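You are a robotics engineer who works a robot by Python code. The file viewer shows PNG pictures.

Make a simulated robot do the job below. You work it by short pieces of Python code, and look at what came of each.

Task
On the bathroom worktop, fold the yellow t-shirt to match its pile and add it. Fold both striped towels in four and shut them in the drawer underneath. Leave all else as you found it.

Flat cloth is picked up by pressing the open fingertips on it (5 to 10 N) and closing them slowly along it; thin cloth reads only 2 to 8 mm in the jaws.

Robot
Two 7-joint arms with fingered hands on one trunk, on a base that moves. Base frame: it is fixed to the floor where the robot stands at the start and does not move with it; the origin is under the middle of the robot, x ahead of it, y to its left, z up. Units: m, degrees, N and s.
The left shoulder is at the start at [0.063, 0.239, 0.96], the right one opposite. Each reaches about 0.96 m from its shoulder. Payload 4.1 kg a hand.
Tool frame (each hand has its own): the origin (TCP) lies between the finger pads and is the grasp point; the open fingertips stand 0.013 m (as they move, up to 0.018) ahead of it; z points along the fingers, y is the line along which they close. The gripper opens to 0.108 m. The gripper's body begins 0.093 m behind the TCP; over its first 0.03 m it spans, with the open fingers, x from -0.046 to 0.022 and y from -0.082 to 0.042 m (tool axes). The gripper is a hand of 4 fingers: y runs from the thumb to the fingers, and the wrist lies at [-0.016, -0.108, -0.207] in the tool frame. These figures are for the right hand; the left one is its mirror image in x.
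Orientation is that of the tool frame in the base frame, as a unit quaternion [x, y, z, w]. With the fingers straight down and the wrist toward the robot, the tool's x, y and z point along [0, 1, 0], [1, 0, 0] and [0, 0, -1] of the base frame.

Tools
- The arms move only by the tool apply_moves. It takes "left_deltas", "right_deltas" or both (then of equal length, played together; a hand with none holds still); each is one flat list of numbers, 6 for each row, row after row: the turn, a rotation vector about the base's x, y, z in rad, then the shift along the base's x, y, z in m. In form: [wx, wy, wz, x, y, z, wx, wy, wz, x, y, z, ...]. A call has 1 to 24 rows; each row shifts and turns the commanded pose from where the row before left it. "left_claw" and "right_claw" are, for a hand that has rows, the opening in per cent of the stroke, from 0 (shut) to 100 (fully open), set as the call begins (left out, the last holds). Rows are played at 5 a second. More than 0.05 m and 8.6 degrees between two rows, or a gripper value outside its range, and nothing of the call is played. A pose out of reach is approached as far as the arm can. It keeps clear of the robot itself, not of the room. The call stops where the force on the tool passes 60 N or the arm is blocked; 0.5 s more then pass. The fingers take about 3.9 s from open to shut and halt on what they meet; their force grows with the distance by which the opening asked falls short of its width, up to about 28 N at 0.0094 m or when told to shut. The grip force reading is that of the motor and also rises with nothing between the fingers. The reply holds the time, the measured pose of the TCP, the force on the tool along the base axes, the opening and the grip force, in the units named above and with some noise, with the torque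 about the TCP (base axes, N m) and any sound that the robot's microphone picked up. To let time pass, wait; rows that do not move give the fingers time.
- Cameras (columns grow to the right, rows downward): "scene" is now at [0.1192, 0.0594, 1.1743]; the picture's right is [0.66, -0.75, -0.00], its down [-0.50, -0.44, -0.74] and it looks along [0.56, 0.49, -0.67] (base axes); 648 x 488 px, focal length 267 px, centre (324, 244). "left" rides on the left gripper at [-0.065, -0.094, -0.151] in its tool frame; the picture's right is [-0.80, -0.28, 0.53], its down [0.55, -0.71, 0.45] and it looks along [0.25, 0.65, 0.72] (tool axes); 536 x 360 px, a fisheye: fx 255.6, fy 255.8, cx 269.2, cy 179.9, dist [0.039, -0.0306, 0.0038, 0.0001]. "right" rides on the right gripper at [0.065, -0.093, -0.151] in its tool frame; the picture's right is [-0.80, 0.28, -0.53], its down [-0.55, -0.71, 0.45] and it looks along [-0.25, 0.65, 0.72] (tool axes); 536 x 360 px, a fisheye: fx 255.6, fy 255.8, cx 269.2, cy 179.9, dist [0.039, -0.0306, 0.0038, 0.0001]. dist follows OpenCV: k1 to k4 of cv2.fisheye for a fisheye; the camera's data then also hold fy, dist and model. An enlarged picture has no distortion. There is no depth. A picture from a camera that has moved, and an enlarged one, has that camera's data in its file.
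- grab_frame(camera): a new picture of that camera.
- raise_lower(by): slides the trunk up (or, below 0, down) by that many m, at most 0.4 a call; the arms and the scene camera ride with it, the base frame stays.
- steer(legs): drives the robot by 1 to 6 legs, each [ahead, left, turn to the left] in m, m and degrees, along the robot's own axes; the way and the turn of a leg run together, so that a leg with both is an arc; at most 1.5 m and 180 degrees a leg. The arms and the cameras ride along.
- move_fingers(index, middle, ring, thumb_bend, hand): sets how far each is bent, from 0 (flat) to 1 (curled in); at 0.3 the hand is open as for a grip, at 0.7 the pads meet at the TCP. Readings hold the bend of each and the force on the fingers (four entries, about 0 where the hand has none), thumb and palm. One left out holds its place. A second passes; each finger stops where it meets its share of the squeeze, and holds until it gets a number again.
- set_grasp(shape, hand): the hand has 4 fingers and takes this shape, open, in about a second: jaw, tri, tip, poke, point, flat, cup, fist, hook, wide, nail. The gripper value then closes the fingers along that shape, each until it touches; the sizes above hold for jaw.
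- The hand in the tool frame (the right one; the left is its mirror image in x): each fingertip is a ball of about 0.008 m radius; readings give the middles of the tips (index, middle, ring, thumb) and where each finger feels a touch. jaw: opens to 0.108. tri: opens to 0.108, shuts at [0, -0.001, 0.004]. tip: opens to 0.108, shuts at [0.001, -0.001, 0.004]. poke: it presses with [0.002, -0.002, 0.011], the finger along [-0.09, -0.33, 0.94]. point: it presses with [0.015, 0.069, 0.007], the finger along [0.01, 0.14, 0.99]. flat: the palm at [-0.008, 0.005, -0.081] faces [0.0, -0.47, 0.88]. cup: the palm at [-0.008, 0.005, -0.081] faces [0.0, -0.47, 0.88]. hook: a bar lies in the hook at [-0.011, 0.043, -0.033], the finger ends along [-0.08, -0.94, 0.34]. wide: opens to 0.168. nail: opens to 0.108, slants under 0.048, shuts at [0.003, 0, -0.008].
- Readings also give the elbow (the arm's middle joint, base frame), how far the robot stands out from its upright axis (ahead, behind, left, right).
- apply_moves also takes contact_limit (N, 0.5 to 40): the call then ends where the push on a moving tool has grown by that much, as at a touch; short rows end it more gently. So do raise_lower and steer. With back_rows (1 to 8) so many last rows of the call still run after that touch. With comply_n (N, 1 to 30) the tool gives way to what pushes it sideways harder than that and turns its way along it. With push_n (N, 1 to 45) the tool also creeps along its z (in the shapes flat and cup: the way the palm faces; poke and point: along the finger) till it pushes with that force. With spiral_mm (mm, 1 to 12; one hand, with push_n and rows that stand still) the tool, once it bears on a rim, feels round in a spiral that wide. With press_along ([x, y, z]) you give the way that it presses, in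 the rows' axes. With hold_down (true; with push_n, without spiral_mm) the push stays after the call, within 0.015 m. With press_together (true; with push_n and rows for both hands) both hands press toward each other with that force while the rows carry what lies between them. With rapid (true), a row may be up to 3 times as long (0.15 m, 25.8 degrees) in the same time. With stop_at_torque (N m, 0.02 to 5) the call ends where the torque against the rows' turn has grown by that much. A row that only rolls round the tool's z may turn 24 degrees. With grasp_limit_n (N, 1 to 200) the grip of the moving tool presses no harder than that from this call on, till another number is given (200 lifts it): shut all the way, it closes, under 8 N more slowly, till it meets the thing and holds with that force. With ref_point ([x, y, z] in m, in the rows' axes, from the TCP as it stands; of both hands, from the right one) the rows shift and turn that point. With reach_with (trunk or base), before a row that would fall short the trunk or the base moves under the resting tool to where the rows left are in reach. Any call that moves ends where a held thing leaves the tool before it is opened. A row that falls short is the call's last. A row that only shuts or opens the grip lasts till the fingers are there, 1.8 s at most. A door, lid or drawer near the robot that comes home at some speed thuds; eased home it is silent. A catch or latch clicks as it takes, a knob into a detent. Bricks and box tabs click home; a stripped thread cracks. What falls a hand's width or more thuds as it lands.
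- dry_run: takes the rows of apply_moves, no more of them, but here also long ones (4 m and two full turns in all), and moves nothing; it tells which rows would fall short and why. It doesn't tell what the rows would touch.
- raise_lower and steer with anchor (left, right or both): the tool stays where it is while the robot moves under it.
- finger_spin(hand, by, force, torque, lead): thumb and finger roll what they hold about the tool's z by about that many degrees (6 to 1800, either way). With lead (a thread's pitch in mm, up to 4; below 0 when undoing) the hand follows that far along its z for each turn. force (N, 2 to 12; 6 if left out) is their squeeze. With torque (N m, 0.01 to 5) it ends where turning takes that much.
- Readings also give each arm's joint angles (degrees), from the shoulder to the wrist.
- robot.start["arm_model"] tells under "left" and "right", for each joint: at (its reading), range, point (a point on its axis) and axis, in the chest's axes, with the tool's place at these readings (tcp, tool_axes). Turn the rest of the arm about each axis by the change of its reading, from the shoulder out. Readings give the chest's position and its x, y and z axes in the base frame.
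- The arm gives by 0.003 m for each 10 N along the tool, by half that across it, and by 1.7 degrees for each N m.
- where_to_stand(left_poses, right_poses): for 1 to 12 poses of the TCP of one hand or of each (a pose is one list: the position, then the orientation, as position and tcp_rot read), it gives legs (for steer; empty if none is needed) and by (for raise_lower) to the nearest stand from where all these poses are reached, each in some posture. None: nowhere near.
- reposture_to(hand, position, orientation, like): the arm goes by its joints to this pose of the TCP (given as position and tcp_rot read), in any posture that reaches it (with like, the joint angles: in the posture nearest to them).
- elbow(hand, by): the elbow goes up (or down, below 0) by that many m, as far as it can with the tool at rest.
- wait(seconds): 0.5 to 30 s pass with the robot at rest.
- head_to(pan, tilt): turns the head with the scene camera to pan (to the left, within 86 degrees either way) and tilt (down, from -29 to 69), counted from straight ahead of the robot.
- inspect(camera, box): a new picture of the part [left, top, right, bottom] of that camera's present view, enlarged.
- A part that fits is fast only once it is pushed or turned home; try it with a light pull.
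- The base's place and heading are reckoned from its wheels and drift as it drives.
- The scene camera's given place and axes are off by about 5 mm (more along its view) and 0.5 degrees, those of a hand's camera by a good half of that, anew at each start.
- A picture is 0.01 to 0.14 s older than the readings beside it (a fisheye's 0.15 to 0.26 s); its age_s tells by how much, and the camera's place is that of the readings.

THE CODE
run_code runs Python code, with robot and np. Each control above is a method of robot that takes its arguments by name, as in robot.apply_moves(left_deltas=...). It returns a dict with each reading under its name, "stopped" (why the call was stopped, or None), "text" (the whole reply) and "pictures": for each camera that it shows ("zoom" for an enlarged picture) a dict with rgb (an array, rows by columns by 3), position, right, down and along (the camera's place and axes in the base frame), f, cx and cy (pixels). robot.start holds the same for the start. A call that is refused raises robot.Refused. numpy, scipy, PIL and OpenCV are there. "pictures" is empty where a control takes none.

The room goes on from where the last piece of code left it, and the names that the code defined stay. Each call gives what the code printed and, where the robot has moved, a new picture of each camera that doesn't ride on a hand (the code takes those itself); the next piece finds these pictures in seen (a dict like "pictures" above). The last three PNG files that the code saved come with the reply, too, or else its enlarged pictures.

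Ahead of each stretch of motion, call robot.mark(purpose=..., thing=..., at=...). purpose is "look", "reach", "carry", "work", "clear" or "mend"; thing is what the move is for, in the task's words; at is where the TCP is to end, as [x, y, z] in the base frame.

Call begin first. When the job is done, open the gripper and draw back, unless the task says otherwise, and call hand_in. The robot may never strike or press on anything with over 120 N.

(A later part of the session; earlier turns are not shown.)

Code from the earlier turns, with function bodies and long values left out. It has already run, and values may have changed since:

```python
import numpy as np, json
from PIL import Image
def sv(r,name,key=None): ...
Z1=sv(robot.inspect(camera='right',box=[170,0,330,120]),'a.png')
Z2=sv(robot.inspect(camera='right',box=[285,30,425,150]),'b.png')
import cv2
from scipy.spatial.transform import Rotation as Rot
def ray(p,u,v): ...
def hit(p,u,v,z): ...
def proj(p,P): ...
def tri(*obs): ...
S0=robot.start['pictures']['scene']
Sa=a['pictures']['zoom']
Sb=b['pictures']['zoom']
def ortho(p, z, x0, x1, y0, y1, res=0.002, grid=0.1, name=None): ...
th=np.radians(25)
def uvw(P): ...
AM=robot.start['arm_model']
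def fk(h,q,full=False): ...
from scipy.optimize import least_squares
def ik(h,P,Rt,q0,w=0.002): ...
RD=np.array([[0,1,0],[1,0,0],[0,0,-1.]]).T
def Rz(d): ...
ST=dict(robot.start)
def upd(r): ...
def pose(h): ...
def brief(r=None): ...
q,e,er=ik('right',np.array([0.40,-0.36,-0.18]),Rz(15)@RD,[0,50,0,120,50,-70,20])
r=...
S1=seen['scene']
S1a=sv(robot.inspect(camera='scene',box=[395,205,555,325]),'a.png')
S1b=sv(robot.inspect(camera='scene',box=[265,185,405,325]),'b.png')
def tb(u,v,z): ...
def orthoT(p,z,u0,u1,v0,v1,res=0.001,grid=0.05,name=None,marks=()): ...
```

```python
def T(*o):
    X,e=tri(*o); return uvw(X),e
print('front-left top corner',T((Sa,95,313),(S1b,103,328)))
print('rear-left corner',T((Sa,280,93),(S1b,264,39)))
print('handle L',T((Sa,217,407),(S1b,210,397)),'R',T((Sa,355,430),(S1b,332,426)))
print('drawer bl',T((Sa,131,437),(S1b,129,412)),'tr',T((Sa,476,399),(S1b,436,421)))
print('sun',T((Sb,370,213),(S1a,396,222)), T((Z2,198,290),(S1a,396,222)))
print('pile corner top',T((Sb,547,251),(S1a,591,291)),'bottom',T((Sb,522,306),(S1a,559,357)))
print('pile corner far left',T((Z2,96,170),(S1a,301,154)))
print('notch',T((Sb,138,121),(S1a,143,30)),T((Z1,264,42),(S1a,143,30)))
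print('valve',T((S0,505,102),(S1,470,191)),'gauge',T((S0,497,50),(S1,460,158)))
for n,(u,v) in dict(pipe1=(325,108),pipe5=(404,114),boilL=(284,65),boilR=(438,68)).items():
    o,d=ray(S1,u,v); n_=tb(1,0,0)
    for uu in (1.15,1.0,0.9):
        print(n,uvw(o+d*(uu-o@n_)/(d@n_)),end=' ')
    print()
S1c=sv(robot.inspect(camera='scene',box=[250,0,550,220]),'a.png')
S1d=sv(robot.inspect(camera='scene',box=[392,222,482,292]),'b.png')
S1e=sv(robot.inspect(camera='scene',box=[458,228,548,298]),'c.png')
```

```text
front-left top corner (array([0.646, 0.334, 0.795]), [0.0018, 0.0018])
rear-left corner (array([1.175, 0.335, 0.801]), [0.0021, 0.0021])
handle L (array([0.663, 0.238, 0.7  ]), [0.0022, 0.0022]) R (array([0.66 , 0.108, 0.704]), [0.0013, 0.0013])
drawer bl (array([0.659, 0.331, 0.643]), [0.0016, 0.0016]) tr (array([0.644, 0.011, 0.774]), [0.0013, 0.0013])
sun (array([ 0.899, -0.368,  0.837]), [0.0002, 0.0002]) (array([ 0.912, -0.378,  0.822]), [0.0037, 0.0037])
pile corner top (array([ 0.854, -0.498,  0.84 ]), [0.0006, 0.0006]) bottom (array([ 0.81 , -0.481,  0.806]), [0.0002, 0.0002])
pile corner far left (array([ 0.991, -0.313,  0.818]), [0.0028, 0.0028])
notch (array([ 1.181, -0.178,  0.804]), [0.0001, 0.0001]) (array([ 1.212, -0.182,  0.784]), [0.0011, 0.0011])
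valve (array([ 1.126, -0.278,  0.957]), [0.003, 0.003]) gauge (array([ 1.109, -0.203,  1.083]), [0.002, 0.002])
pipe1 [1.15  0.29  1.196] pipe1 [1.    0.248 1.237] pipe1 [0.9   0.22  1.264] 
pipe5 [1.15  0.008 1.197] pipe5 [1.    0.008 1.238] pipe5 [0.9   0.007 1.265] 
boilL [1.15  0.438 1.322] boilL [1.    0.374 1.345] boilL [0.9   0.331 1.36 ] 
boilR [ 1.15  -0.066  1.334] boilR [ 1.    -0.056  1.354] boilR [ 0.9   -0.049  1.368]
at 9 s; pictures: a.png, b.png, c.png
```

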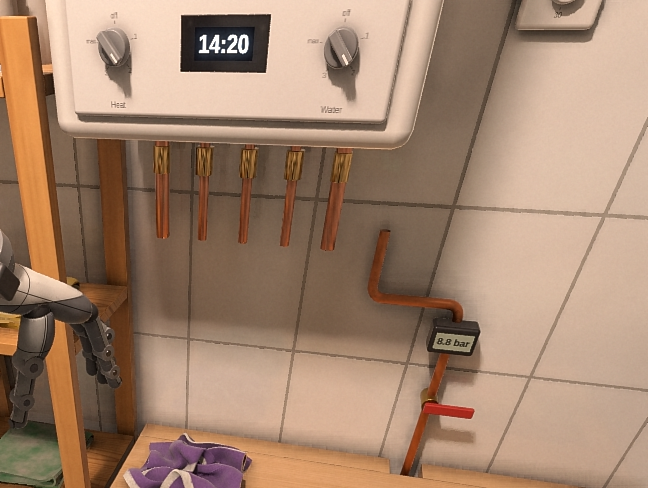

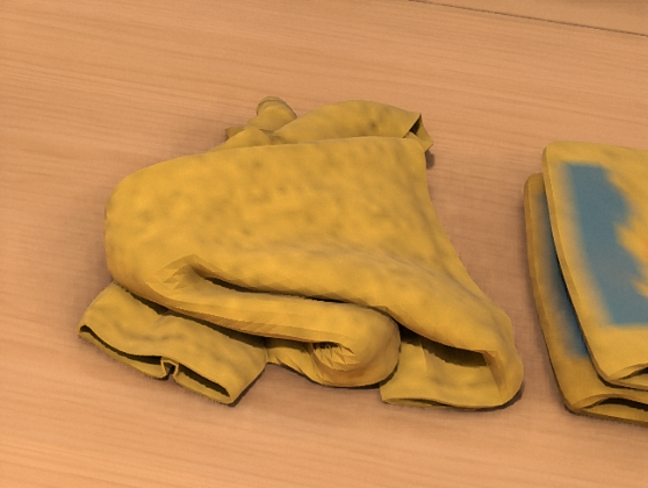

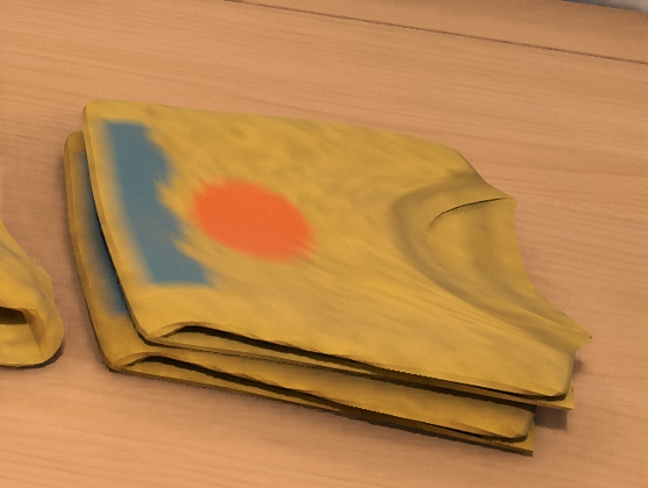

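```python
for P in ([0.5,0.3,-0.26],[0.52,0.33,-0.3],[0.48,0.36,-0.34],[0.45,0.4,-0.3],[0.55,0.3,-0.2]):
    for yaw in(-30,0,20):
        q,e,er=ik('left',np.array(P),Rz(yaw)@RD,[0,45,0,120,45,-70,20]); print(P,yaw,q.round(),round(e,3),round(er,1),fk('left',q,True)[2][3].round(2))
print(robot.dry_run(right_deltas=[0,0,-0.26,0.12,0.03,-0.1])['text'])
```

```text
[0.5, 0.3, -0.26] -30 [ 12.  53.  -8. 138.  55. -85.  19.] 0.0 0.0 [ 0.17  0.54 -0.22]
[0.5, 0.3, -0.26] 0 [  14.   43.  -13.  142.   30. -103.   44.] 0.0 0.0 [ 0.19  0.49 -0.27]
[0.5, 0.3, -0.26] 20 [  18.   42.  -22.  141.   20. -114.   64.] 0.0 0.0 [ 0.21  0.48 -0.26]
[0.52, 0.33, -0.3] -30 [  9.  52.  -8. 131.  54. -79.  11.] 0.0 0.0 [ 0.15  0.53 -0.23]
[0.52, 0.33, -0.3] 0 [ 10.  42. -12. 135.  28. -94.  38.] 0.0 0.0 [ 0.16  0.49 -0.28]
[0.52, 0.33, -0.3] 20 [  13.   34.  -15.  134.   12. -107.   50.] 0.0 0.0 [ 0.18  0.44 -0.3 ]
[0.48, 0.36, -0.34] -30 [ -2.  53.  -4. 132.  53. -73.   6.] 0.0 0.0 [ 0.09  0.54 -0.23]
[0.48, 0.36, -0.34] 0 [ -1.  42.  -8. 136.  26. -87.  33.] 0.0 0.0 [ 0.09  0.49 -0.29]
[0.48, 0.36, -0.34] 20 [  2.  34. -11. 136.  10. -99.  47.] 0.0 0.0 [ 0.11  0.45 -0.32]
[0.45, 0.4, -0.3] -30 [ -8.  57.   8. 135.  63. -75.   3.] 0.0 0.0 [ 0.05  0.56 -0.2 ]
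[0.45, 0.4, -0.3] 0 [ -6.  48.   2. 141.  36. -87.  33.] 0.0 0.0 [ 0.06  0.53 -0.25]
[0.45, 0.4, -0.3] 20 [  -2.   41.   -3.  142.   20. -101.   47.] 0.0 0.0 [ 0.09  0.49 -0.29]
[0.55, 0.3, -0.2] -30 [ 24.  54.  -7. 131.  62. -90.  20.] 0.0 0.0 [ 0.23  0.53 -0.19]
[0.55, 0.3, -0.2] 0 [  26.   45.  -12.  136.   39. -107.   46.] 0.0 0.0 [ 0.26  0.49 -0.22]
[0.55, 0.3, -0.2] 20 [  32.   49.  -23.  136.   33. -114.   70.] 0.0 0.0 [ 0.28  0.5  -0.19]
every row is in reach
right fingertips at the last pose, as now bent (base frame): [[0.581, -0.321, 0.976], [0.582, -0.34, 0.976], [0.582, -0.358, 0.98], [0.459, -0.337, 0.978]]
at 9 s; pictures: scene
```

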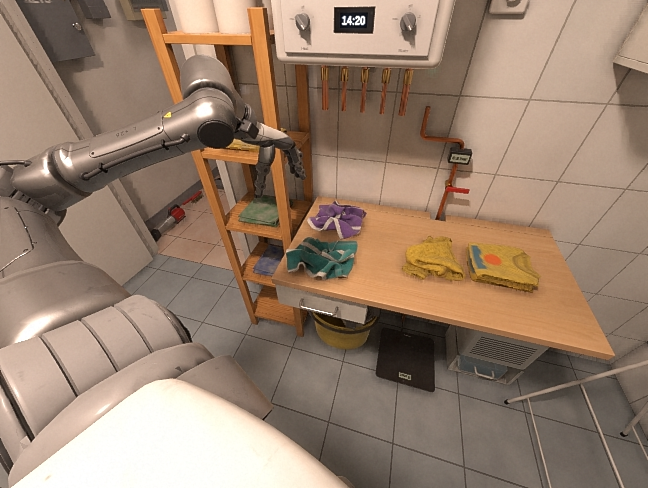

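```python
from scipy.spatial.transform import Slerp
def rows_for(way,step=0.04,astep=7.0,ns=None):
    # way: {hand:[(P,R),...]} in the base frame, equal lengths
    out={h:[] for h in way}; cur={h:pose(h) for h in way}
    K=len(next(iter(way.values())))
    for k in range(K):
        n=1
        st=step[k] if hasattr(step,'__len__') else step
        for h in way:
            P,R=way[h][k]; R=cur[h][1] if R is None else R
            n=max(n,int(np.ceil(np.linalg.norm(P-cur[h][0])/st-1e-6)),int(np.ceil(np.degrees(Rot.from_matrix(R@cur[h][1].T).magnitude())/astep-1e-6)))
        if ns and ns[k]: n=max(n,ns[k])
        for h in way:
            P,R=way[h][k]; R=cur[h][1] if R is None else R
            w=Rot.from_matrix(R@cur[h][1].T).as_rotvec()/n; d=(P-cur[h][0])/n
            out[h]+= [np.r_[w,d]]*n; cur[h]=(np.array(P,float),R)
    return {h:np.array(v) for h,v in out.items()}
def play(rows,**kw):
    N=len(next(iter(rows.values()))); i=0; r=None
    nch=int(np.ceil(N/24)); sz=int(np.ceil(N/nch))
    while i<N:
        a={h+'_deltas':[float(x) for x in rows[h][i:i+sz].ravel()] for h in rows}
        r=upd(robot.apply_moves(**a,**kw)); i+=sz
        if r.get('stopped'): print('STOPPED',r['stopped']); break
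    return r
def go(left=None,right=None,step=0.04,astep=7.0,ns=None,**kw):
    way={}
    if left is not None: way['left']=left if isinstance(left,list) else [left]
    if right is not None: way['right']=right if isinstance(right,list) else [right]
    return play(rows_for(way,step,astep,ns),**kw)
robot.mark(purpose='reach',thing='yellow t-shirt',at=tb(0.75,-0.43,0.98).tolist())
r=upd(robot.reposture_to(hand='right',position=[0.50,-0.33,0.98],orientation=Rot.from_matrix(Rz(30)@RD).as_quat().tolist(),like=[10,53,-8,135,54,-82,15])); brief()
r=go(left=(np.array([0.50,0.33,0.98]),Rz(-30)@RD)); brief()
D=tb(0.25,-0.10,0)-np.array([-0.0016,-0.0017,0]); leg=Rz(-12.6)@D/0.992
r=upd(robot.steer(legs=[[float(leg[0]),float(leg[1]),25.2]])); brief()
r=upd(robot.head_to(pan=0,tilt=52)); print(r['robot x, y, heading'],r['stands out'],r['chest position'])
```

```text
t 12.1 stopped None
  left [0.626 0.249 1.168] F [0.3, -0.3, 0.8] open 0.1076 grip 0.0 q [-19, 87, 37, 132, 80, -76, 37] el [0.309 0.543 1.259]
  right [ 0.313 -0.51   0.98 ] F [1.0, -1.6, 0.2] open 0.1079 grip 0.0 q [7, 56, -5, 136, 57, -80, 15] el [-0.106 -0.559  1.046]
t 14.6 stopped None
  left [0.591 0.088 0.98 ] F [1.6, -0.6, 1.5] open 0.1076 grip 0.1 q [11, 79, -24, 137, 56, -56, 29] el [0.384 0.493 1.181]
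  right [ 0.313 -0.511  0.98 ] F [0.2, -1.1, -1.1] open 0.1079 grip 0.1 q [7, 56, -5, 136, 56, -80, 15] el [-0.107 -0.559  1.046]
t 17.3 stopped None
  left [0.746 0.237 0.981] F [-0.9, 0.1, 0.2] open 0.1076 grip 0.1 q [11, 79, -24, 137, 56, -56, 29] el [0.385 0.513 1.181]
  right [ 0.752 -0.423  0.98 ] F [-0.6, -0.4, -0.2] open 0.1079 grip 0.0 q [7, 56, -5, 136, 56, -80, 15] el [ 0.394 -0.648  1.046]
[0.2713, 0.0156, 25.5] [0.58, 0.29, 0.69, 0.64] [0.2703, 0.019, 1.2588]
at 19 s; pictures: scene
```

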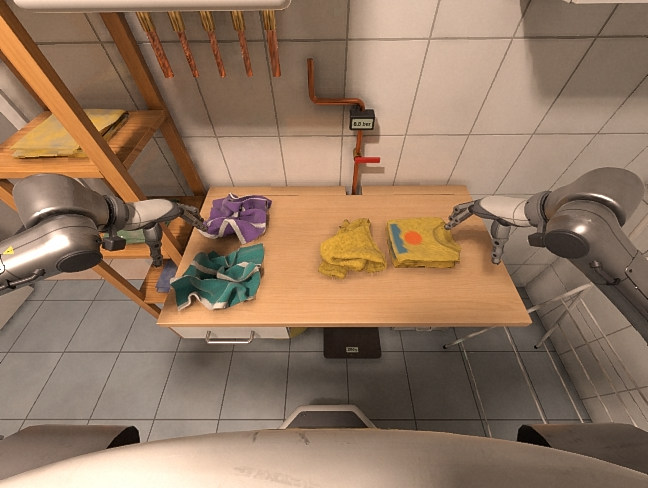

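```python
S2=seen['scene']
S2a=sv(robot.inspect(camera='scene',box=[298,205,406,286]),'a.png')
R2=robot.grab_frame(camera='right')['pictures']['right'];L2=robot.grab_frame(camera='left')['pictures']['left']
def zoomat(cam,P,half,name=None,full=None):
    p=full or robot.grab_frame(camera=cam)['pictures'][cam]
    u,v=proj(p,P)[0]; H,W=p['rgb'].shape[:2]
    hw=half; hh=half*(H/W if cam=='scene' else 1)
    box=[int(max(0,u-hw)),int(max(0,v-hh)),int(min(W,u+hw)),int(min(H,v+hh))]
    z=robot.inspect(camera=cam,box=box)['pictures']['zoom']
    if name: Image.fromarray(z['rgb']).save(name)
    return z
Image.fromarray(np.vstack([L2['rgb'],R2['rgb']])).save('b.png')
orthoT(S2,0.8,0.55,1.3,-0.8,0.45,res=0.0015,grid=0.1,name='c.png');
```

```text
at 19 s; pictures: a.png, b.png, c.png
```

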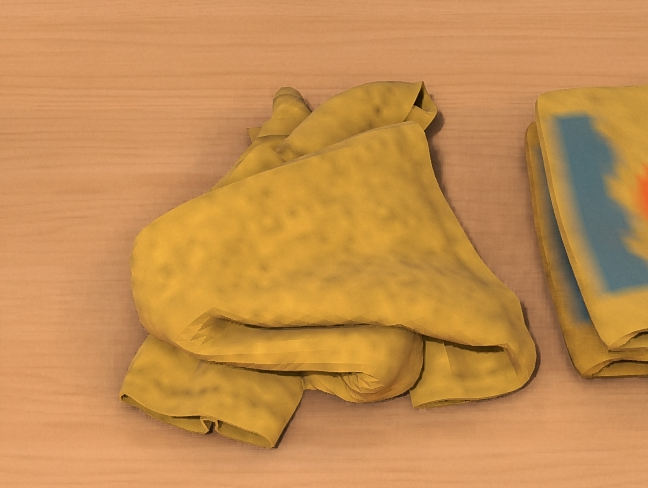

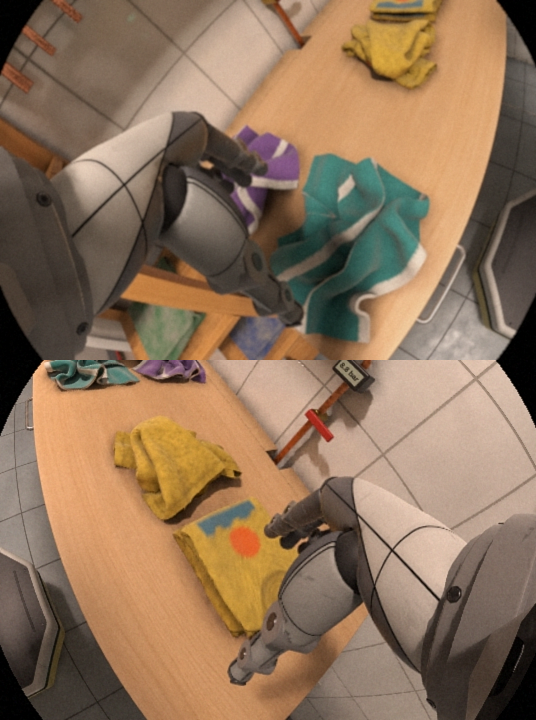

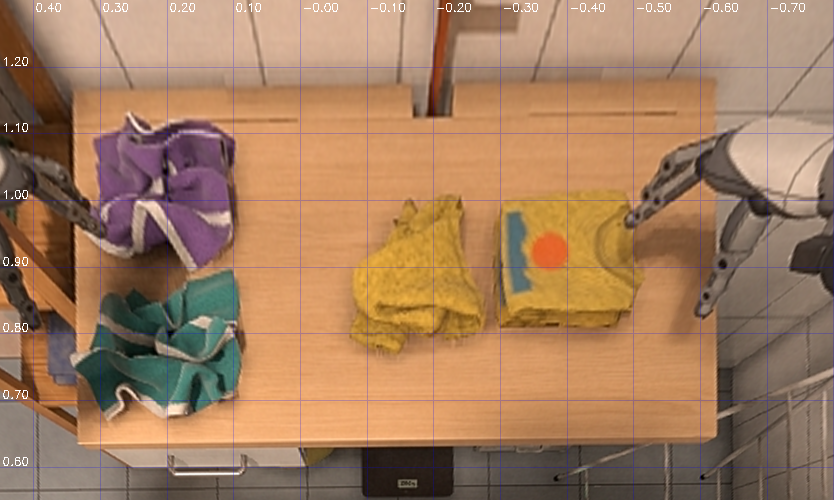

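```python
R2a=zoomat('right',tb(0.88,-0.18,0.82),75,'a.png',R2)
L2a=zoomat('left',tb(0.88,-0.17,0.82),55,'b.png',L2)
S2b=sv(robot.inspect(camera='scene',box=[326,208,386,253]),'c.png')
```

```text
at 19 s; pictures: a.png, b.png, c.png
```

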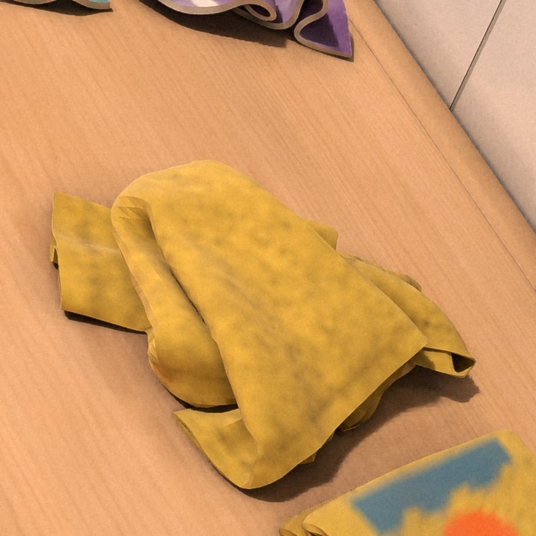

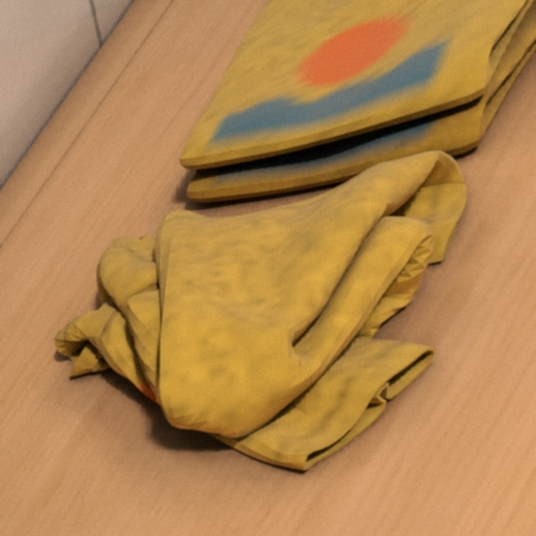

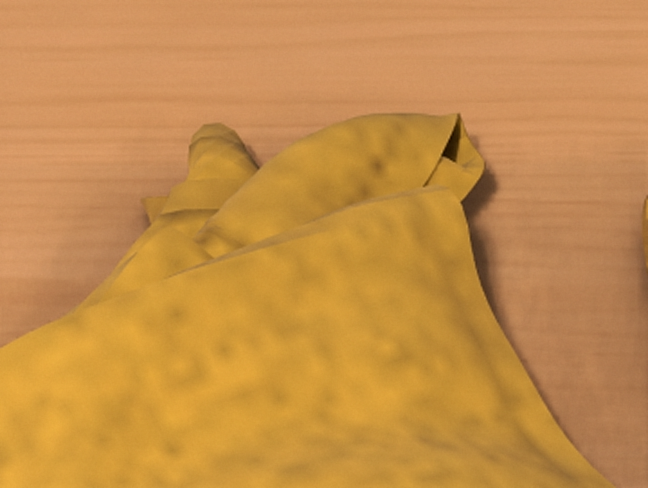

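```python
print('A',T((S2a,420,124),(R2a,426,339),(L2a,168,212)))
print('B',T((S2a,413,407),(R2a,175,412),(L2a,441,262)))
print('sleeve1 L',T((S2a,120,398),(R2a,55,192),(L2a,305,470)),'R',T((S2a,274,447),(R2a,62,308),(L2a,434,348)))
print('sleeve2',T((S2a,423,82),(R2a,474,361)))
print('hem fold',T((S2a,523,385),(R2a,250,488)))
print('pile far-left',T((S2a,538,93),(R2a,508,432),(L2a,181,161)))
for P in [(250,488),(300,455),(340,420),(380,385),(426,339)]:
    print([uvw(hit(R2a,*P,z)) for z in (0.82,0.835,0.85)])
L2b=zoomat('left',tb(0.93,-0.14,0.82),28,'a.png',L2)
R2b=zoomat('right',tb(0.93,-0.23,0.83),40,'b.png',R2)
R2c=zoomat('right',tb(0.82,-0.23,0.82),40,'c.png',R2)
```

```text
A (array([ 0.926, -0.222,  0.847]), [0.0055, 0.0059, 0.0026])
B (array([ 0.784, -0.212,  0.804]), [0.0046, 0.0037, 0.0023])
sleeve1 L (array([ 0.786, -0.071,  0.808]), [0.005, 0.0031, 0.0032]) R (array([ 0.76 , -0.145,  0.809]), [0.0032, 0.004, 0.0025])
sleeve2 (array([ 0.966, -0.233,  0.833]), [0.0055, 0.0055])
hem fold (array([ 0.791, -0.267,  0.814]), [0.0024, 0.0024])
pile far-left (array([ 0.956, -0.29 ,  0.834]), [0.0067, 0.0073, 0.0016])
[array([ 0.786, -0.271,  0.82 ]), array([ 0.779, -0.278,  0.835]), array([ 0.772, -0.285,  0.85 ])]
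[array([ 0.819, -0.261,  0.82 ]), array([ 0.811, -0.268,  0.835]), array([ 0.802, -0.276,  0.85 ])]
[array([ 0.853, -0.246,  0.82 ]), array([ 0.842, -0.254,  0.835]), array([ 0.832, -0.263,  0.85 ])]
[array([ 0.891, -0.23 ,  0.82 ]), array([ 0.879, -0.239,  0.835]), array([ 0.867, -0.248,  0.85 ])]
[array([ 0.945, -0.203,  0.82 ]), array([ 0.93 , -0.213,  0.835]), array([ 0.915, -0.224,  0.85 ])]
at 19 s; pictures: a.png, b.png, c.png
```

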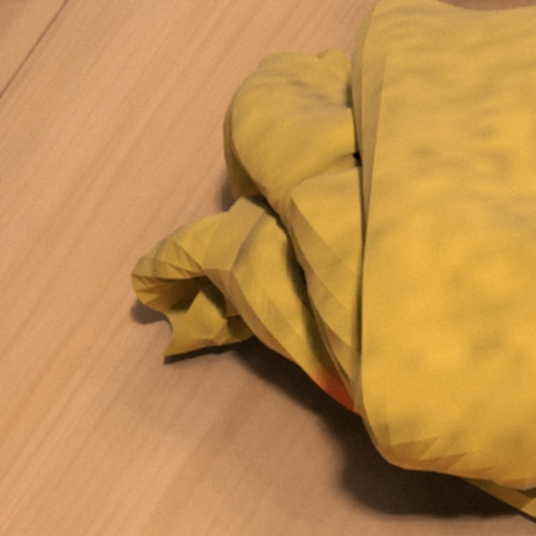

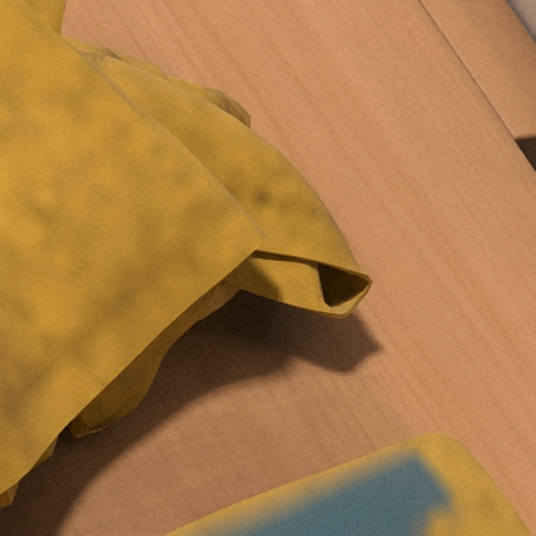

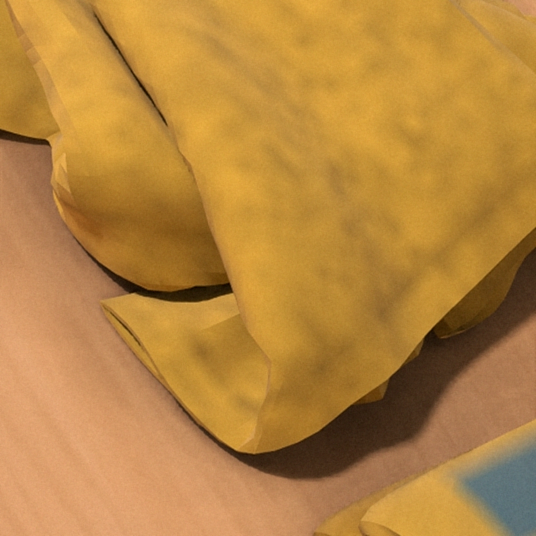

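```python
def tips(h):
    P,R=pose(h); return np.array(ST[h+'_fingertips'])@R.T+P
def draw(p,pts,name=None,col=(0,255,0),r=3):
    im=np.ascontiguousarray(p['rgb']).copy()
    for u,v in proj(p,pts): cv2.circle(im,(int(round(u)),int(round(v))),r,col,1)
    if name: Image.fromarray(im).save(name)
    return im
zl=zoomat('scene',pose('left')[0],54,None,S2); zr=zoomat('scene',pose('right')[0],54,None,S2)
draw(zl,tips('left'),'a.png',r=20);draw(zr,tips('right'),'b.png',r=20)
print(proj(zl,tips('left')).round(),proj(zr,tips('right')).round())
def RT(yaw,pitch=0,roll=0):
    return Rz(np.degrees(th)+yaw)@Rot.from_euler('y',-pitch,degrees=True).as_matrix()@Rot.from_euler('x',roll,degrees=True).as_matrix()@RD
def chk(h,P,R,q0=None):
    C=np.array(ST['chest axes']).T; c=np.array(ST['chest position'])
    q,e,er=ik(h,C.T@(P-c),C.T@R,q0 if q0 is not None else ST[h+'_joint angles'])
    pts=fk(h,q,True)[2]@C.T+c
    print(h,uvw(P),'q',q.round().astype(int).tolist(),'err',round(e,3),round(er,1),'elbow',uvw(pts[3]),'wrist',uvw(pts[5]))
    return q
print(ST['chest axes'])
chk('right',tb(0.902,-0.215,0.845),RT(75,30));chk('right',tb(0.902,-0.215,0.845),RT(60,30));chk('left',tb(0.79,-0.225,0.81),RT(-25,0));
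```

```text
[[466. 157.]
 [433. 137.]
 [398. 115.]
 [182. 359.]] [[187. 158.]
 [220. 138.]
 [256. 117.]
 [472. 359.]]
[[0.9025, 0.4308, -0.0025], [-0.4308, 0.9025, -0.0002], [0.0022, 0.0012, 1.0]]
right [ 0.902 -0.215  0.845] q [26, 22, -10, 86, 83, -70, -60] err 0.0 0.0 elbow [ 0.526 -0.457  0.952] wrist [ 0.867 -0.41   0.97 ]
right [ 0.902 -0.215  0.845] q [20, 26, -17, 97, 72, -52, -43] err 0.0 0.0 elbow [ 0.487 -0.482  0.941] wrist [ 0.817 -0.394  0.97 ]
left [ 0.79  -0.225  0.81 ] q [35, 7, -64, 95, 5, -77, 53] err 0.0 0.0 elbow [0.555 0.135 0.952] wrist [ 0.699 -0.164  1.017]
at 19 s; pictures: a.png, b.png
```

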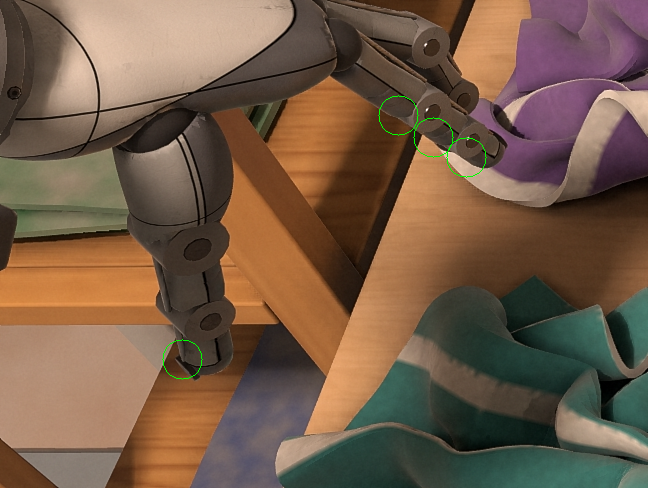

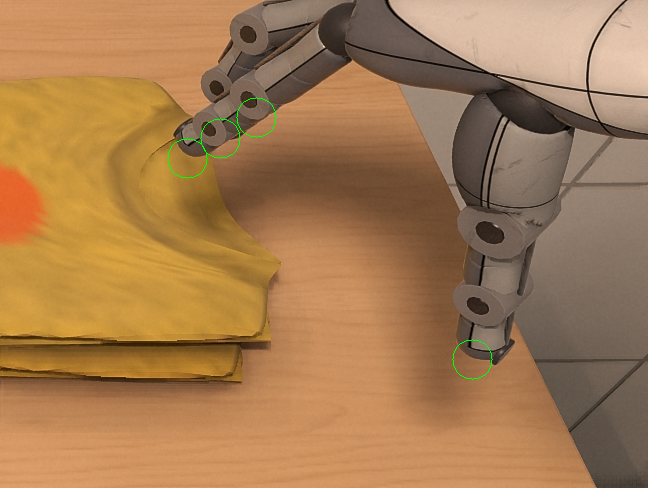

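```python
CORR={'scene':np.zeros(6),'left':np.zeros(6),'right':np.zeros(6)}
def fix(p,cam,c=None):
    c=CORR[cam] if c is None else c
    M=np.array([p['right'],p['down'],p['along']],float).T
    M2=M@Rot.from_rotvec(c[:3]).as_matrix()
    q=dict(p); q['position']=np.array(p['position'])+M@c[3:]; q['right'],q['down'],q['along']=M2[:,0],M2[:,1],M2[:,2]
    return q
KN=[('scene',zl,tips('left')[0],(483,148)),('scene',zl,tips('left')[3],(203,353)),('scene',zr,tips('right')[0],(195,138)),('scene',zr,tips('right')[3],(485,340))]
MV=[[('scene',S2a,420,124),('right',R2a,426,339),('left',L2a,168,212)],
[('scene',S2a,413,407),('right',R2a,175,412),('left',L2a,441,262)],
[('scene',S2a,120,398),('right',R2a,55,192),('left',L2a,305,470)],
[('scene',S2a,274,447),('right',R2a,62,308),('left',L2a,434,348)],
[('scene',S2a,423,82),('right',R2a,474,361)],
[('scene',S2a,538,96),('right',R2a,508,432),('left',L2a,181,161)],
[('scene',S2b,141,198),('left',L2b,165,362)],
[('scene',S2a,212,422),('left',L2a,383,397)]]
def calib():
    def f(x):
        c={'scene':x[:6],'left':x[6:12],'right':x[12:]}; r=[]
        for cam,p,P,uv in KN:
            o,d=ray(fix(p,cam,c[cam]),*uv); e=(P-o)-d*((P-o)@d); r+=list(e/0.0015)
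        for ob in MV:
            rs=[ray(fix(p,cam,c[cam]),u,v) for cam,p,u,v in ob]
            A=sum(np.eye(3)-np.outer(d,d) for o,d in rs); b_=sum((np.eye(3)-np.outer(d,d))@o for o,d in rs); X=np.linalg.solve(A,b_)
            for o,d in rs: r+=list(((X-o)-d*((X-o)@d))/0.001)
        for k,s in(('scene',1),('left',.6),('right',.6)):
            r+=list(c[k][:3]/(np.radians(.4)*s))+list(c[k][3:]/(0.004*s))
        return np.array(r)
    s=least_squares(f,np.zeros(18),x_scale=0.005)
    CORR['scene'],CORR['left'],CORR['right']=s.x[:6],s.x[6:12],s.x[12:]
    for k in CORR: print(k,np.degrees(CORR[k][:3]).round(2),(CORR[k][3:]*1000).round(1))
    print('cost',s.cost)
calib()
for ob in MV: print(T(*[(fix(p,cam),u,v) for cam,p,u,v in ob]))
orthoT(fix(S2,'scene'),0.8,0.55,1.3,-0.8,0.45,res=0.0015,grid=0.1,name='a.png');
```

```text
scene [-0.4  -0.29  0.38] [-1.7  0.8 -2.2]
left [-0.08  0.1   0.26] [ 1.6 -0.   1. ]
right [ 0.05  0.15 -0.24] [ 1.6  0.5 -1.7]
cost 11.930523462608114
(array([ 0.924, -0.22 ,  0.844]), [0.0008, 0.0006, 0.0008])
(array([ 0.782, -0.21 ,  0.8  ]), [0.0002, 0.0006, 0.0005])
(array([ 0.784, -0.068,  0.805]), [0.0009, 0.0015, 0.0012])
(array([ 0.758, -0.143,  0.805]), [0.0013, 0.0006, 0.0016])
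(array([ 0.971, -0.229,  0.824]), [0.0004, 0.0004])
(array([ 0.954, -0.288,  0.831]), [0.0007, 0.001, 0.0006])
(array([ 0.958, -0.135,  0.802]), [0.0002, 0.0002])
(array([ 0.769, -0.113,  0.806]), [0.0007, 0.0007])
at 19 s; pictures: a.png
```

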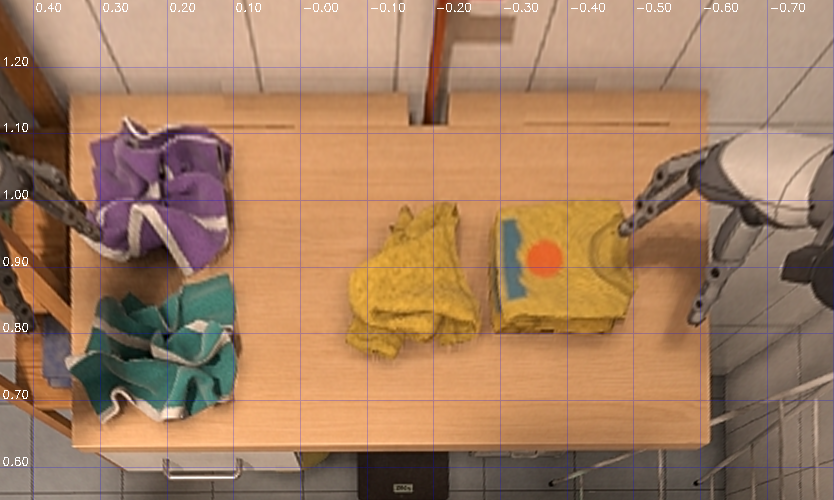

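```python
th=np.radians(25.6)
def grab(cam): return fix(robot.grab_frame(camera=cam)['pictures'][cam],cam)
def zoom(cam,P,half,name=None,full=None):
    return fix(zoomat(cam,P,half,name,full or grab(cam)),cam)
PZ=zoom('scene',tb(0.9,-0.38,0.83),54)
orthoT(PZ,0.833,0.76,1.02,-0.54,-0.24,res=0.0005,grid=0.02,name='a.png');
A_=tb(0.9217,-0.2297,0.844);B_=tb(0.780,-0.218,0.80)
GA=tb(0.900,-0.224,0.841);RA=RT(70,30)
robot.mark(purpose='reach',thing='yellow t-shirt, hem corner',at=GA.tolist())
r=go(right=(GA-RA[:,2]*0.06,RA),right_claw=50); brief(); print(r['right_fingertips'])
R3=grab('right'); R3a=zoom('right',GA,60,None,R3)
draw(R3a,[GA,A_],'b.png',r=6); Image.fromarray(R3['rgb']).save('c.png')
```

```text
t 20.9 stopped None
  left [0.749 0.23  0.98 ] F [0.0, -0.9, 0.7] open 0.1076 grip 0.2 q [11, 79, -23, 137, 56, -56, 29] el [0.389 0.51  1.182]
  right [ 0.889 -0.251  0.892] F [0.2, -3.2, -1.7] open 0.0541 grip 0.1 q [24, 35, -17, 98, 90, -59, -50] el [ 0.506 -0.537  0.985]
[[0.0093, 0.0338, 0.0039], [-0.01, 0.0347, 0.0041], [-0.0274, 0.0358, 0.0006], [-0.0035, -0.0346, 0.003]]
at 21 s; pictures: scene, a.png, b.png, c.png
```

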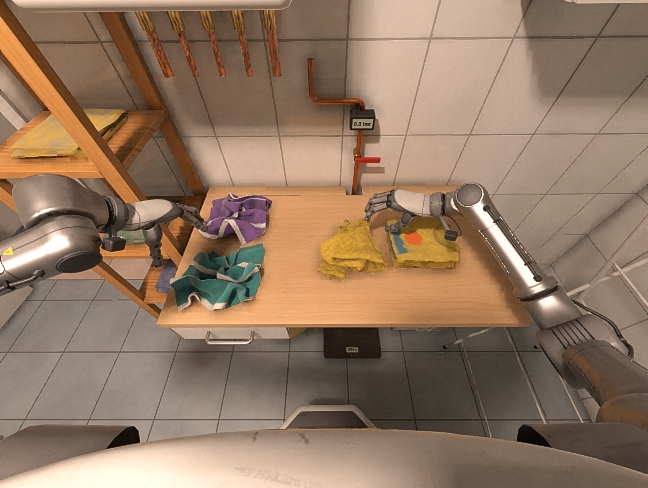

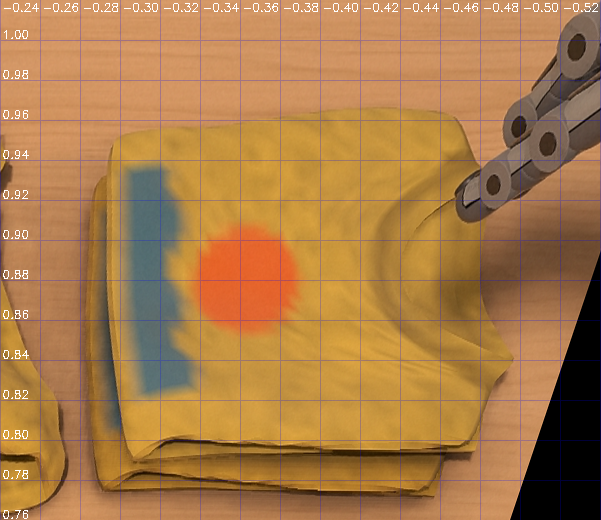

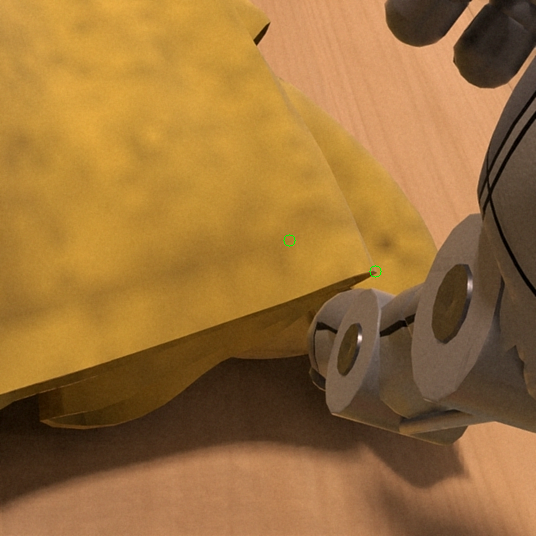

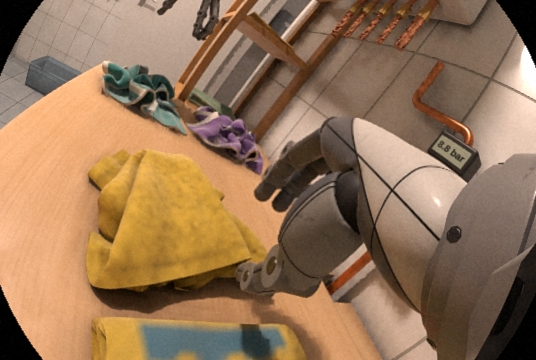

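```python
print(T((fix(R2b,'right'),72,432),(R3a,42,420)),T((fix(R2b,'right'),240,290),(R3a,228,358)),T((fix(R2b,'right'),257,250),(R3a,373,272)))
S3=fix(seen['scene'],'scene'); S3a=zoom('scene',tb(0.88,-0.2,0.83),54,'a.png',S3)
# hem edge: intersect right-camera rays with the scene-camera silhouette
for px in [(373,272),(300,297),(200,328),(100,360),(0,392)]:
    print([ (z,proj(fix(S2a,'scene'),hit(R3a,*px,z))[0].round().tolist()) for z in (0.835,0.84,0.845,0.85)])
```

```text
(array([ 0.857, -0.256,  0.809]), [0.0004, 0.0004]) (array([ 0.881, -0.26 ,  0.853]), [0.0105, 0.0105]) (array([ 0.911, -0.239,  0.852]), [0.0014, 0.0014])
[(0.835, [396.0, 122.0]), (0.84, [409.0, 123.0]), (0.845, [422.0, 125.0]), (0.85, [435.0, 126.0])]
[(0.835, [429.0, 160.0]), (0.84, [441.0, 160.0]), (0.845, [453.0, 161.0]), (0.85, [466.0, 161.0])]
[(0.835, [464.0, 202.0]), (0.84, [476.0, 201.0]), (0.845, [487.0, 201.0]), (0.85, [499.0, 200.0])]
[(0.835, [493.0, 237.0]), (0.84, [504.0, 235.0]), (0.845, [516.0, 233.0]), (0.85, [527.0, 231.0])]
[(0.835, [518.0, 266.0]), (0.84, [528.0, 263.0]), (0.845, [539.0, 260.0]), (0.85, [550.0, 258.0])]
at 21 s; pictures: a.png
```

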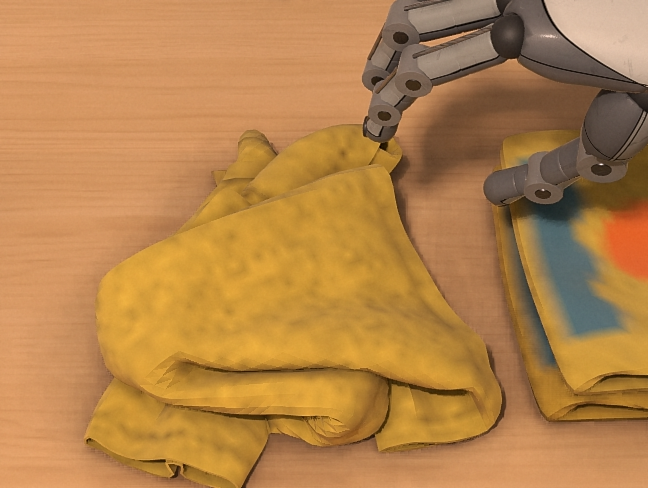

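```python
for px,z in [((373,272),.844),((300,297),.835),((200,328),.829),((100,360),.826)]: print(uvw(hit(R3a,*px,z)))
for px in [(228,358),(310,355),(150,405)]: print([uvw(hit(R3a,*px,z)) for z in (0.805,0.815,0.825)])
for px in [(240,290),(170,350),(350,316)]: print([uvw(hit(fix(R2b,'right'),*px,z)) for z in (0.805,0.815,0.825)])
```

```text
[ 0.921 -0.23   0.844]
[ 0.905 -0.234  0.835]
[ 0.881 -0.244  0.829]
[ 0.86  -0.253  0.826]
[array([ 0.905, -0.229,  0.805]), array([ 0.898, -0.238,  0.815]), array([ 0.89 , -0.246,  0.825])]
[array([ 0.931, -0.223,  0.805]), array([ 0.922, -0.232,  0.815]), array([ 0.913, -0.241,  0.825])]
[array([ 0.883, -0.245,  0.805]), array([ 0.877, -0.253,  0.815]), array([ 0.871, -0.261,  0.825])]
[array([ 0.939, -0.222,  0.805]), array([ 0.929, -0.228,  0.815]), array([ 0.92 , -0.234,  0.825])]
[array([ 0.903, -0.237,  0.805]), array([ 0.895, -0.242,  0.815]), array([ 0.886, -0.248,  0.825])]
[array([ 0.972, -0.239,  0.805]), array([ 0.962, -0.244,  0.815]), array([ 0.952, -0.25 ,  0.825])]
at 21 s; pictures: none, as the robot has not moved
```

```python
GA=tb(0.897,-0.2225,0.8405);RA=RT(78,32)
robot.mark(purpose='reach',thing='yellow t-shirt, hem corner',at=GA.tolist())
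r=go(right=[(GA-RA[:,2]*0.03+tb(0,-0.004,0),RA),(GA,RA)],step=[0.02,0.012],right_claw=33); brief()
R4=grab('right'); R4a=zoom('right',GA,50,'a.png',R4)
def grip(**kw):
    a={}
    for h in('left','right'):
        if h in kw: a[h+'_deltas']=[0.]*6*kw.get('n',1); a[h+'_claw']=kw[h]
    for k in kw:
        if k not in('left','right','n'): a[k]=kw[k]
    return upd(robot.apply_moves(**a))
r=grip(right=0); brief(); print(r['right_finger forces'],r['right_fingertips'])
R5a=zoom('right',GA,50,'b.png')
```

```text
t 22.5 stopped None
  left [0.749 0.229 0.98 ] F [0.2, -0.6, 0.7] open 0.1076 grip 0.1 q [11, 79, -23, 137, 56, -56, 29] el [0.389 0.51  1.181]
  right [ 0.897 -0.223  0.84 ] F [-0.2, -2.4, -0.3] open 0.0351 grip 0.2 q [28, 29, -19, 84, 96, -64, -66] el [ 0.532 -0.5    0.979]
t 25.2 stopped None
  left [0.749 0.229 0.98 ] F [0.2, -0.7, 0.7] open 0.1076 grip 0.1 q [11, 79, -23, 137, 56, -56, 29] el [0.389 0.51  1.181]
  right [ 0.897 -0.223  0.84 ] F [-0.3, -2.3, -0.1] open 0.0 grip 28.1 q [28, 29, -19, 84, 96, -64, -66] el [ 0.532 -0.5    0.979]
[0.1, 0.0, 0.1, 0.0, 0.0, 0.0] [[0.0093, 0.0016, 0.0043], [-0.0093, 0.0041, 0.0045], [-0.0275, 0.0002, 0.0002], [-0.0001, -0.0113, 0.0037]]
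at 25 s; pictures: scene, a.png, b.png
```

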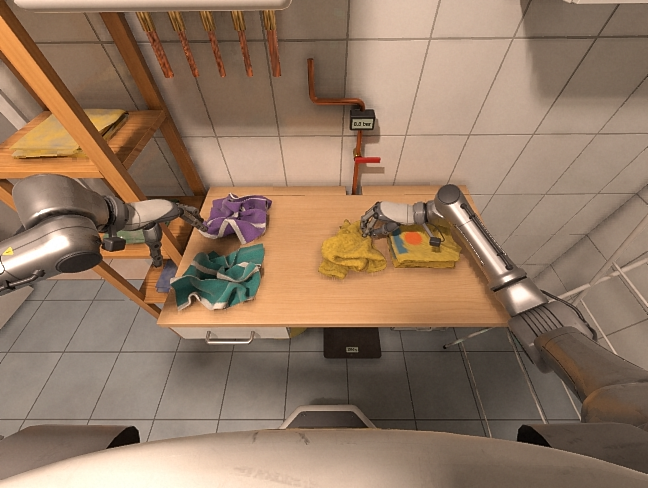

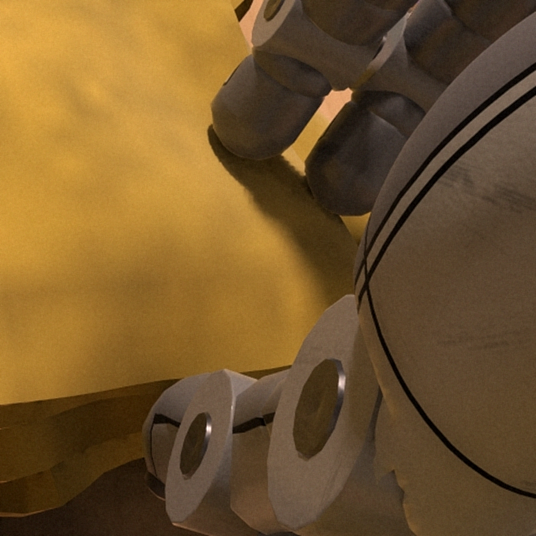

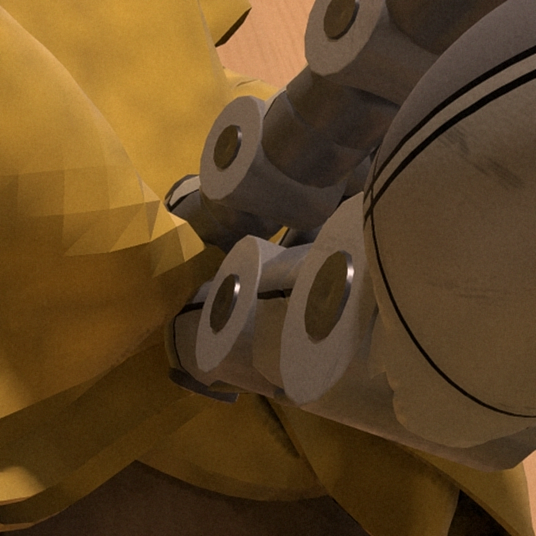

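```python
robot.mark(purpose='work',thing='yellow t-shirt, lift by the hem',at=tb(0.89,-0.23,0.92).tolist())
r=go(right=(tb(0.89,-0.23,0.92),RT(70,32)),step=0.025); brief()
S4=fix(seen['scene'],'scene'); S4a=zoom('scene',tb(0.87,-0.19,0.85),54,'a.png')
R5=grab('right'); Image.fromarray(R5['rgb']).save('b.png')
L5a=zoom('left',tb(0.87,-0.19,0.86),60,'c.png')
```

```text
t 26.5 stopped None
  left [0.748 0.229 0.98 ] F [0.3, -0.5, 0.5] open 0.1076 grip 0.1 q [11, 79, -23, 137, 56, -56, 29] el [0.389 0.51  1.181]
  right [ 0.89 -0.23  0.92] F [0.4, -1.4, -1.7] open 0.0 grip 28.1 q [25, 34, -17, 101, 88, -58, -46] el [ 0.51  -0.533  0.984]
at 27 s; pictures: scene, a.png, b.png, c.png
```

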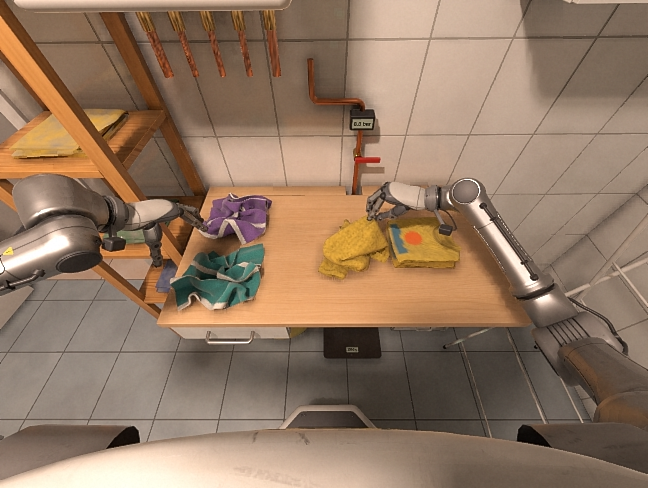

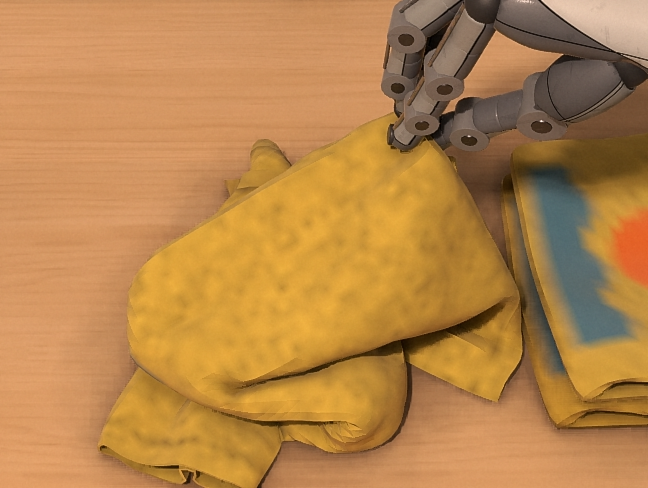

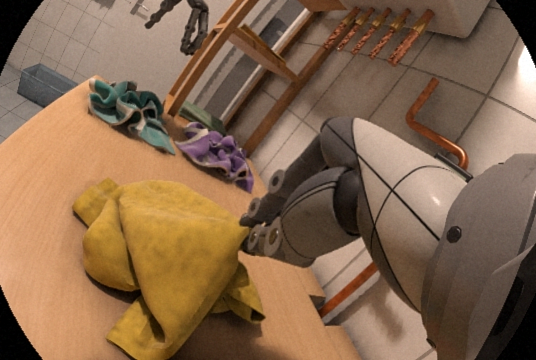

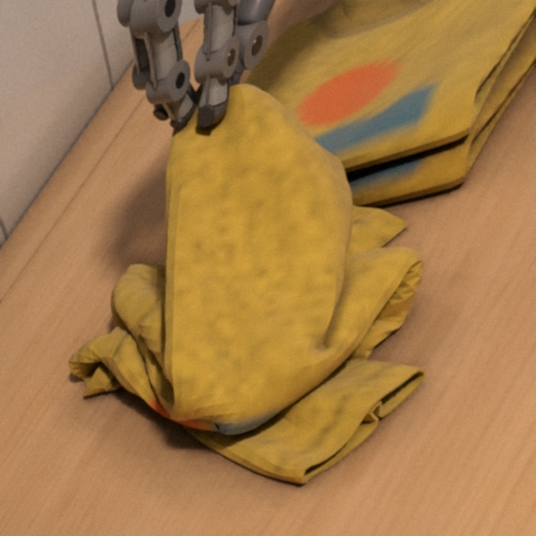

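```python
chk('right',tb(0.86,-0.19,1.12),RT(10,25))
robot.mark(purpose='work',thing='yellow t-shirt, lift by the hem',at=tb(0.86,-0.19,1.12).tolist())
r=go(right=[(tb(0.88,-0.19,1.02),RT(50,30)),(tb(0.86,-0.19,1.12),RT(10,25))],step=0.025); brief()
S5=grab('scene'); S5a=zoom('scene',tb(0.86,-0.18,0.97),100,'a.png')
L6=grab('left'); Image.fromarray(L6['rgb']).save('b.png')
R6=grab('right'); Image.fromarray(R6['rgb']).save('c.png')
```

```text
right [ 0.86 -0.19  1.12] q [34, 2, -22, 129, -7, -100, 21] err 0.0 0.0 elbow [ 0.563 -0.32   0.957] wrist [ 0.68  -0.238  1.262]
t 29.6 stopped None
  left [0.749 0.229 0.98 ] F [0.0, 0.1, 0.8] open 0.1076 grip 0.0 q [11, 79, -24, 137, 56, -56, 29] el [0.39  0.509 1.181]
  right [ 0.86  -0.189  1.12 ] F [1.0, -0.7, -2.0] open 0.0 grip 28.1 q [37, 15, -29, 132, 0, -100, 35] el [ 0.583 -0.394  0.978]
at 32 s; pictures: scene, a.png, b.png, c.png
```

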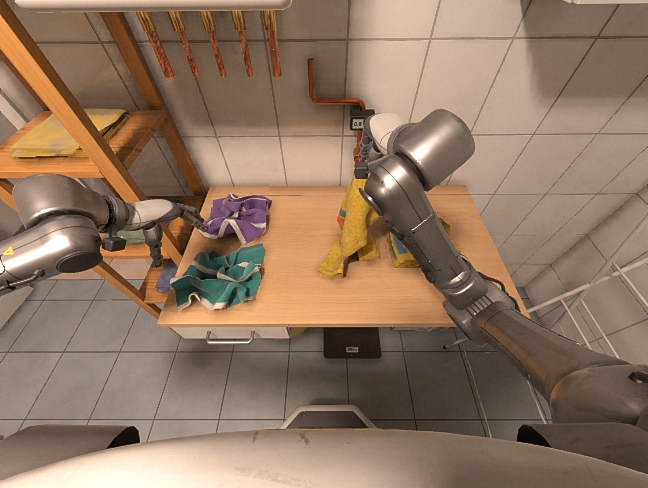

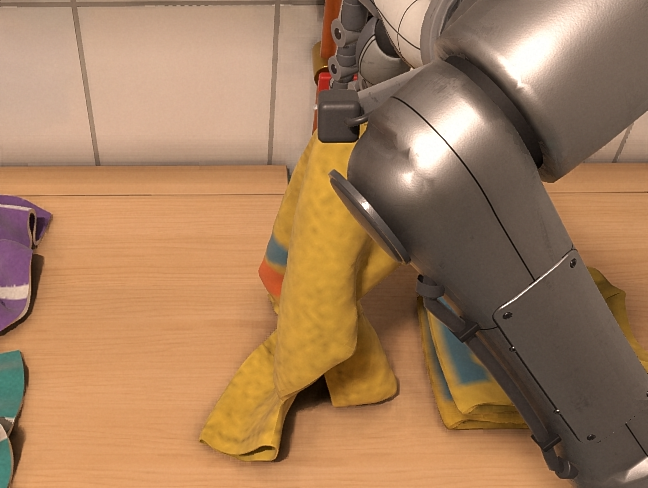

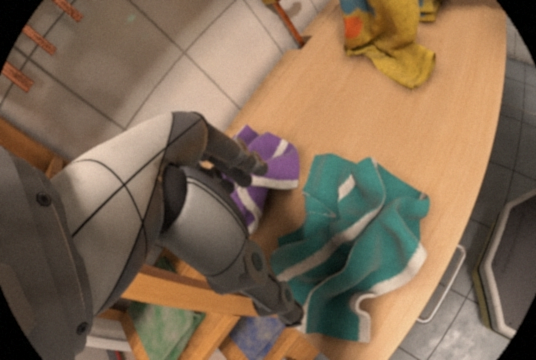

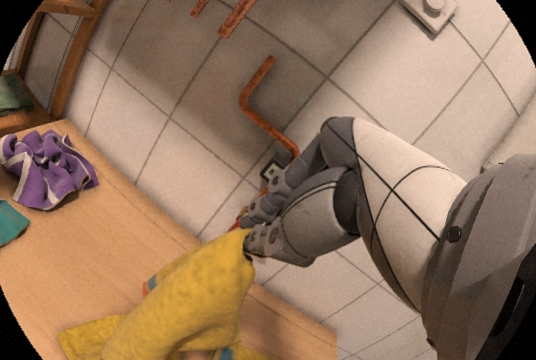

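```python
S5b=zoom('scene',tb(0.83,-0.19,0.87),58,'a.png')
L6a=fix(sv(robot.inspect(camera='left',box=[325,0,455,100]),'b.png'),'left')
R6a=fix(sv(robot.inspect(camera='right',box=[50,215,300,360]),'c.png'),'right')
```

```text
at 32 s; pictures: a.png, b.png, c.png
```

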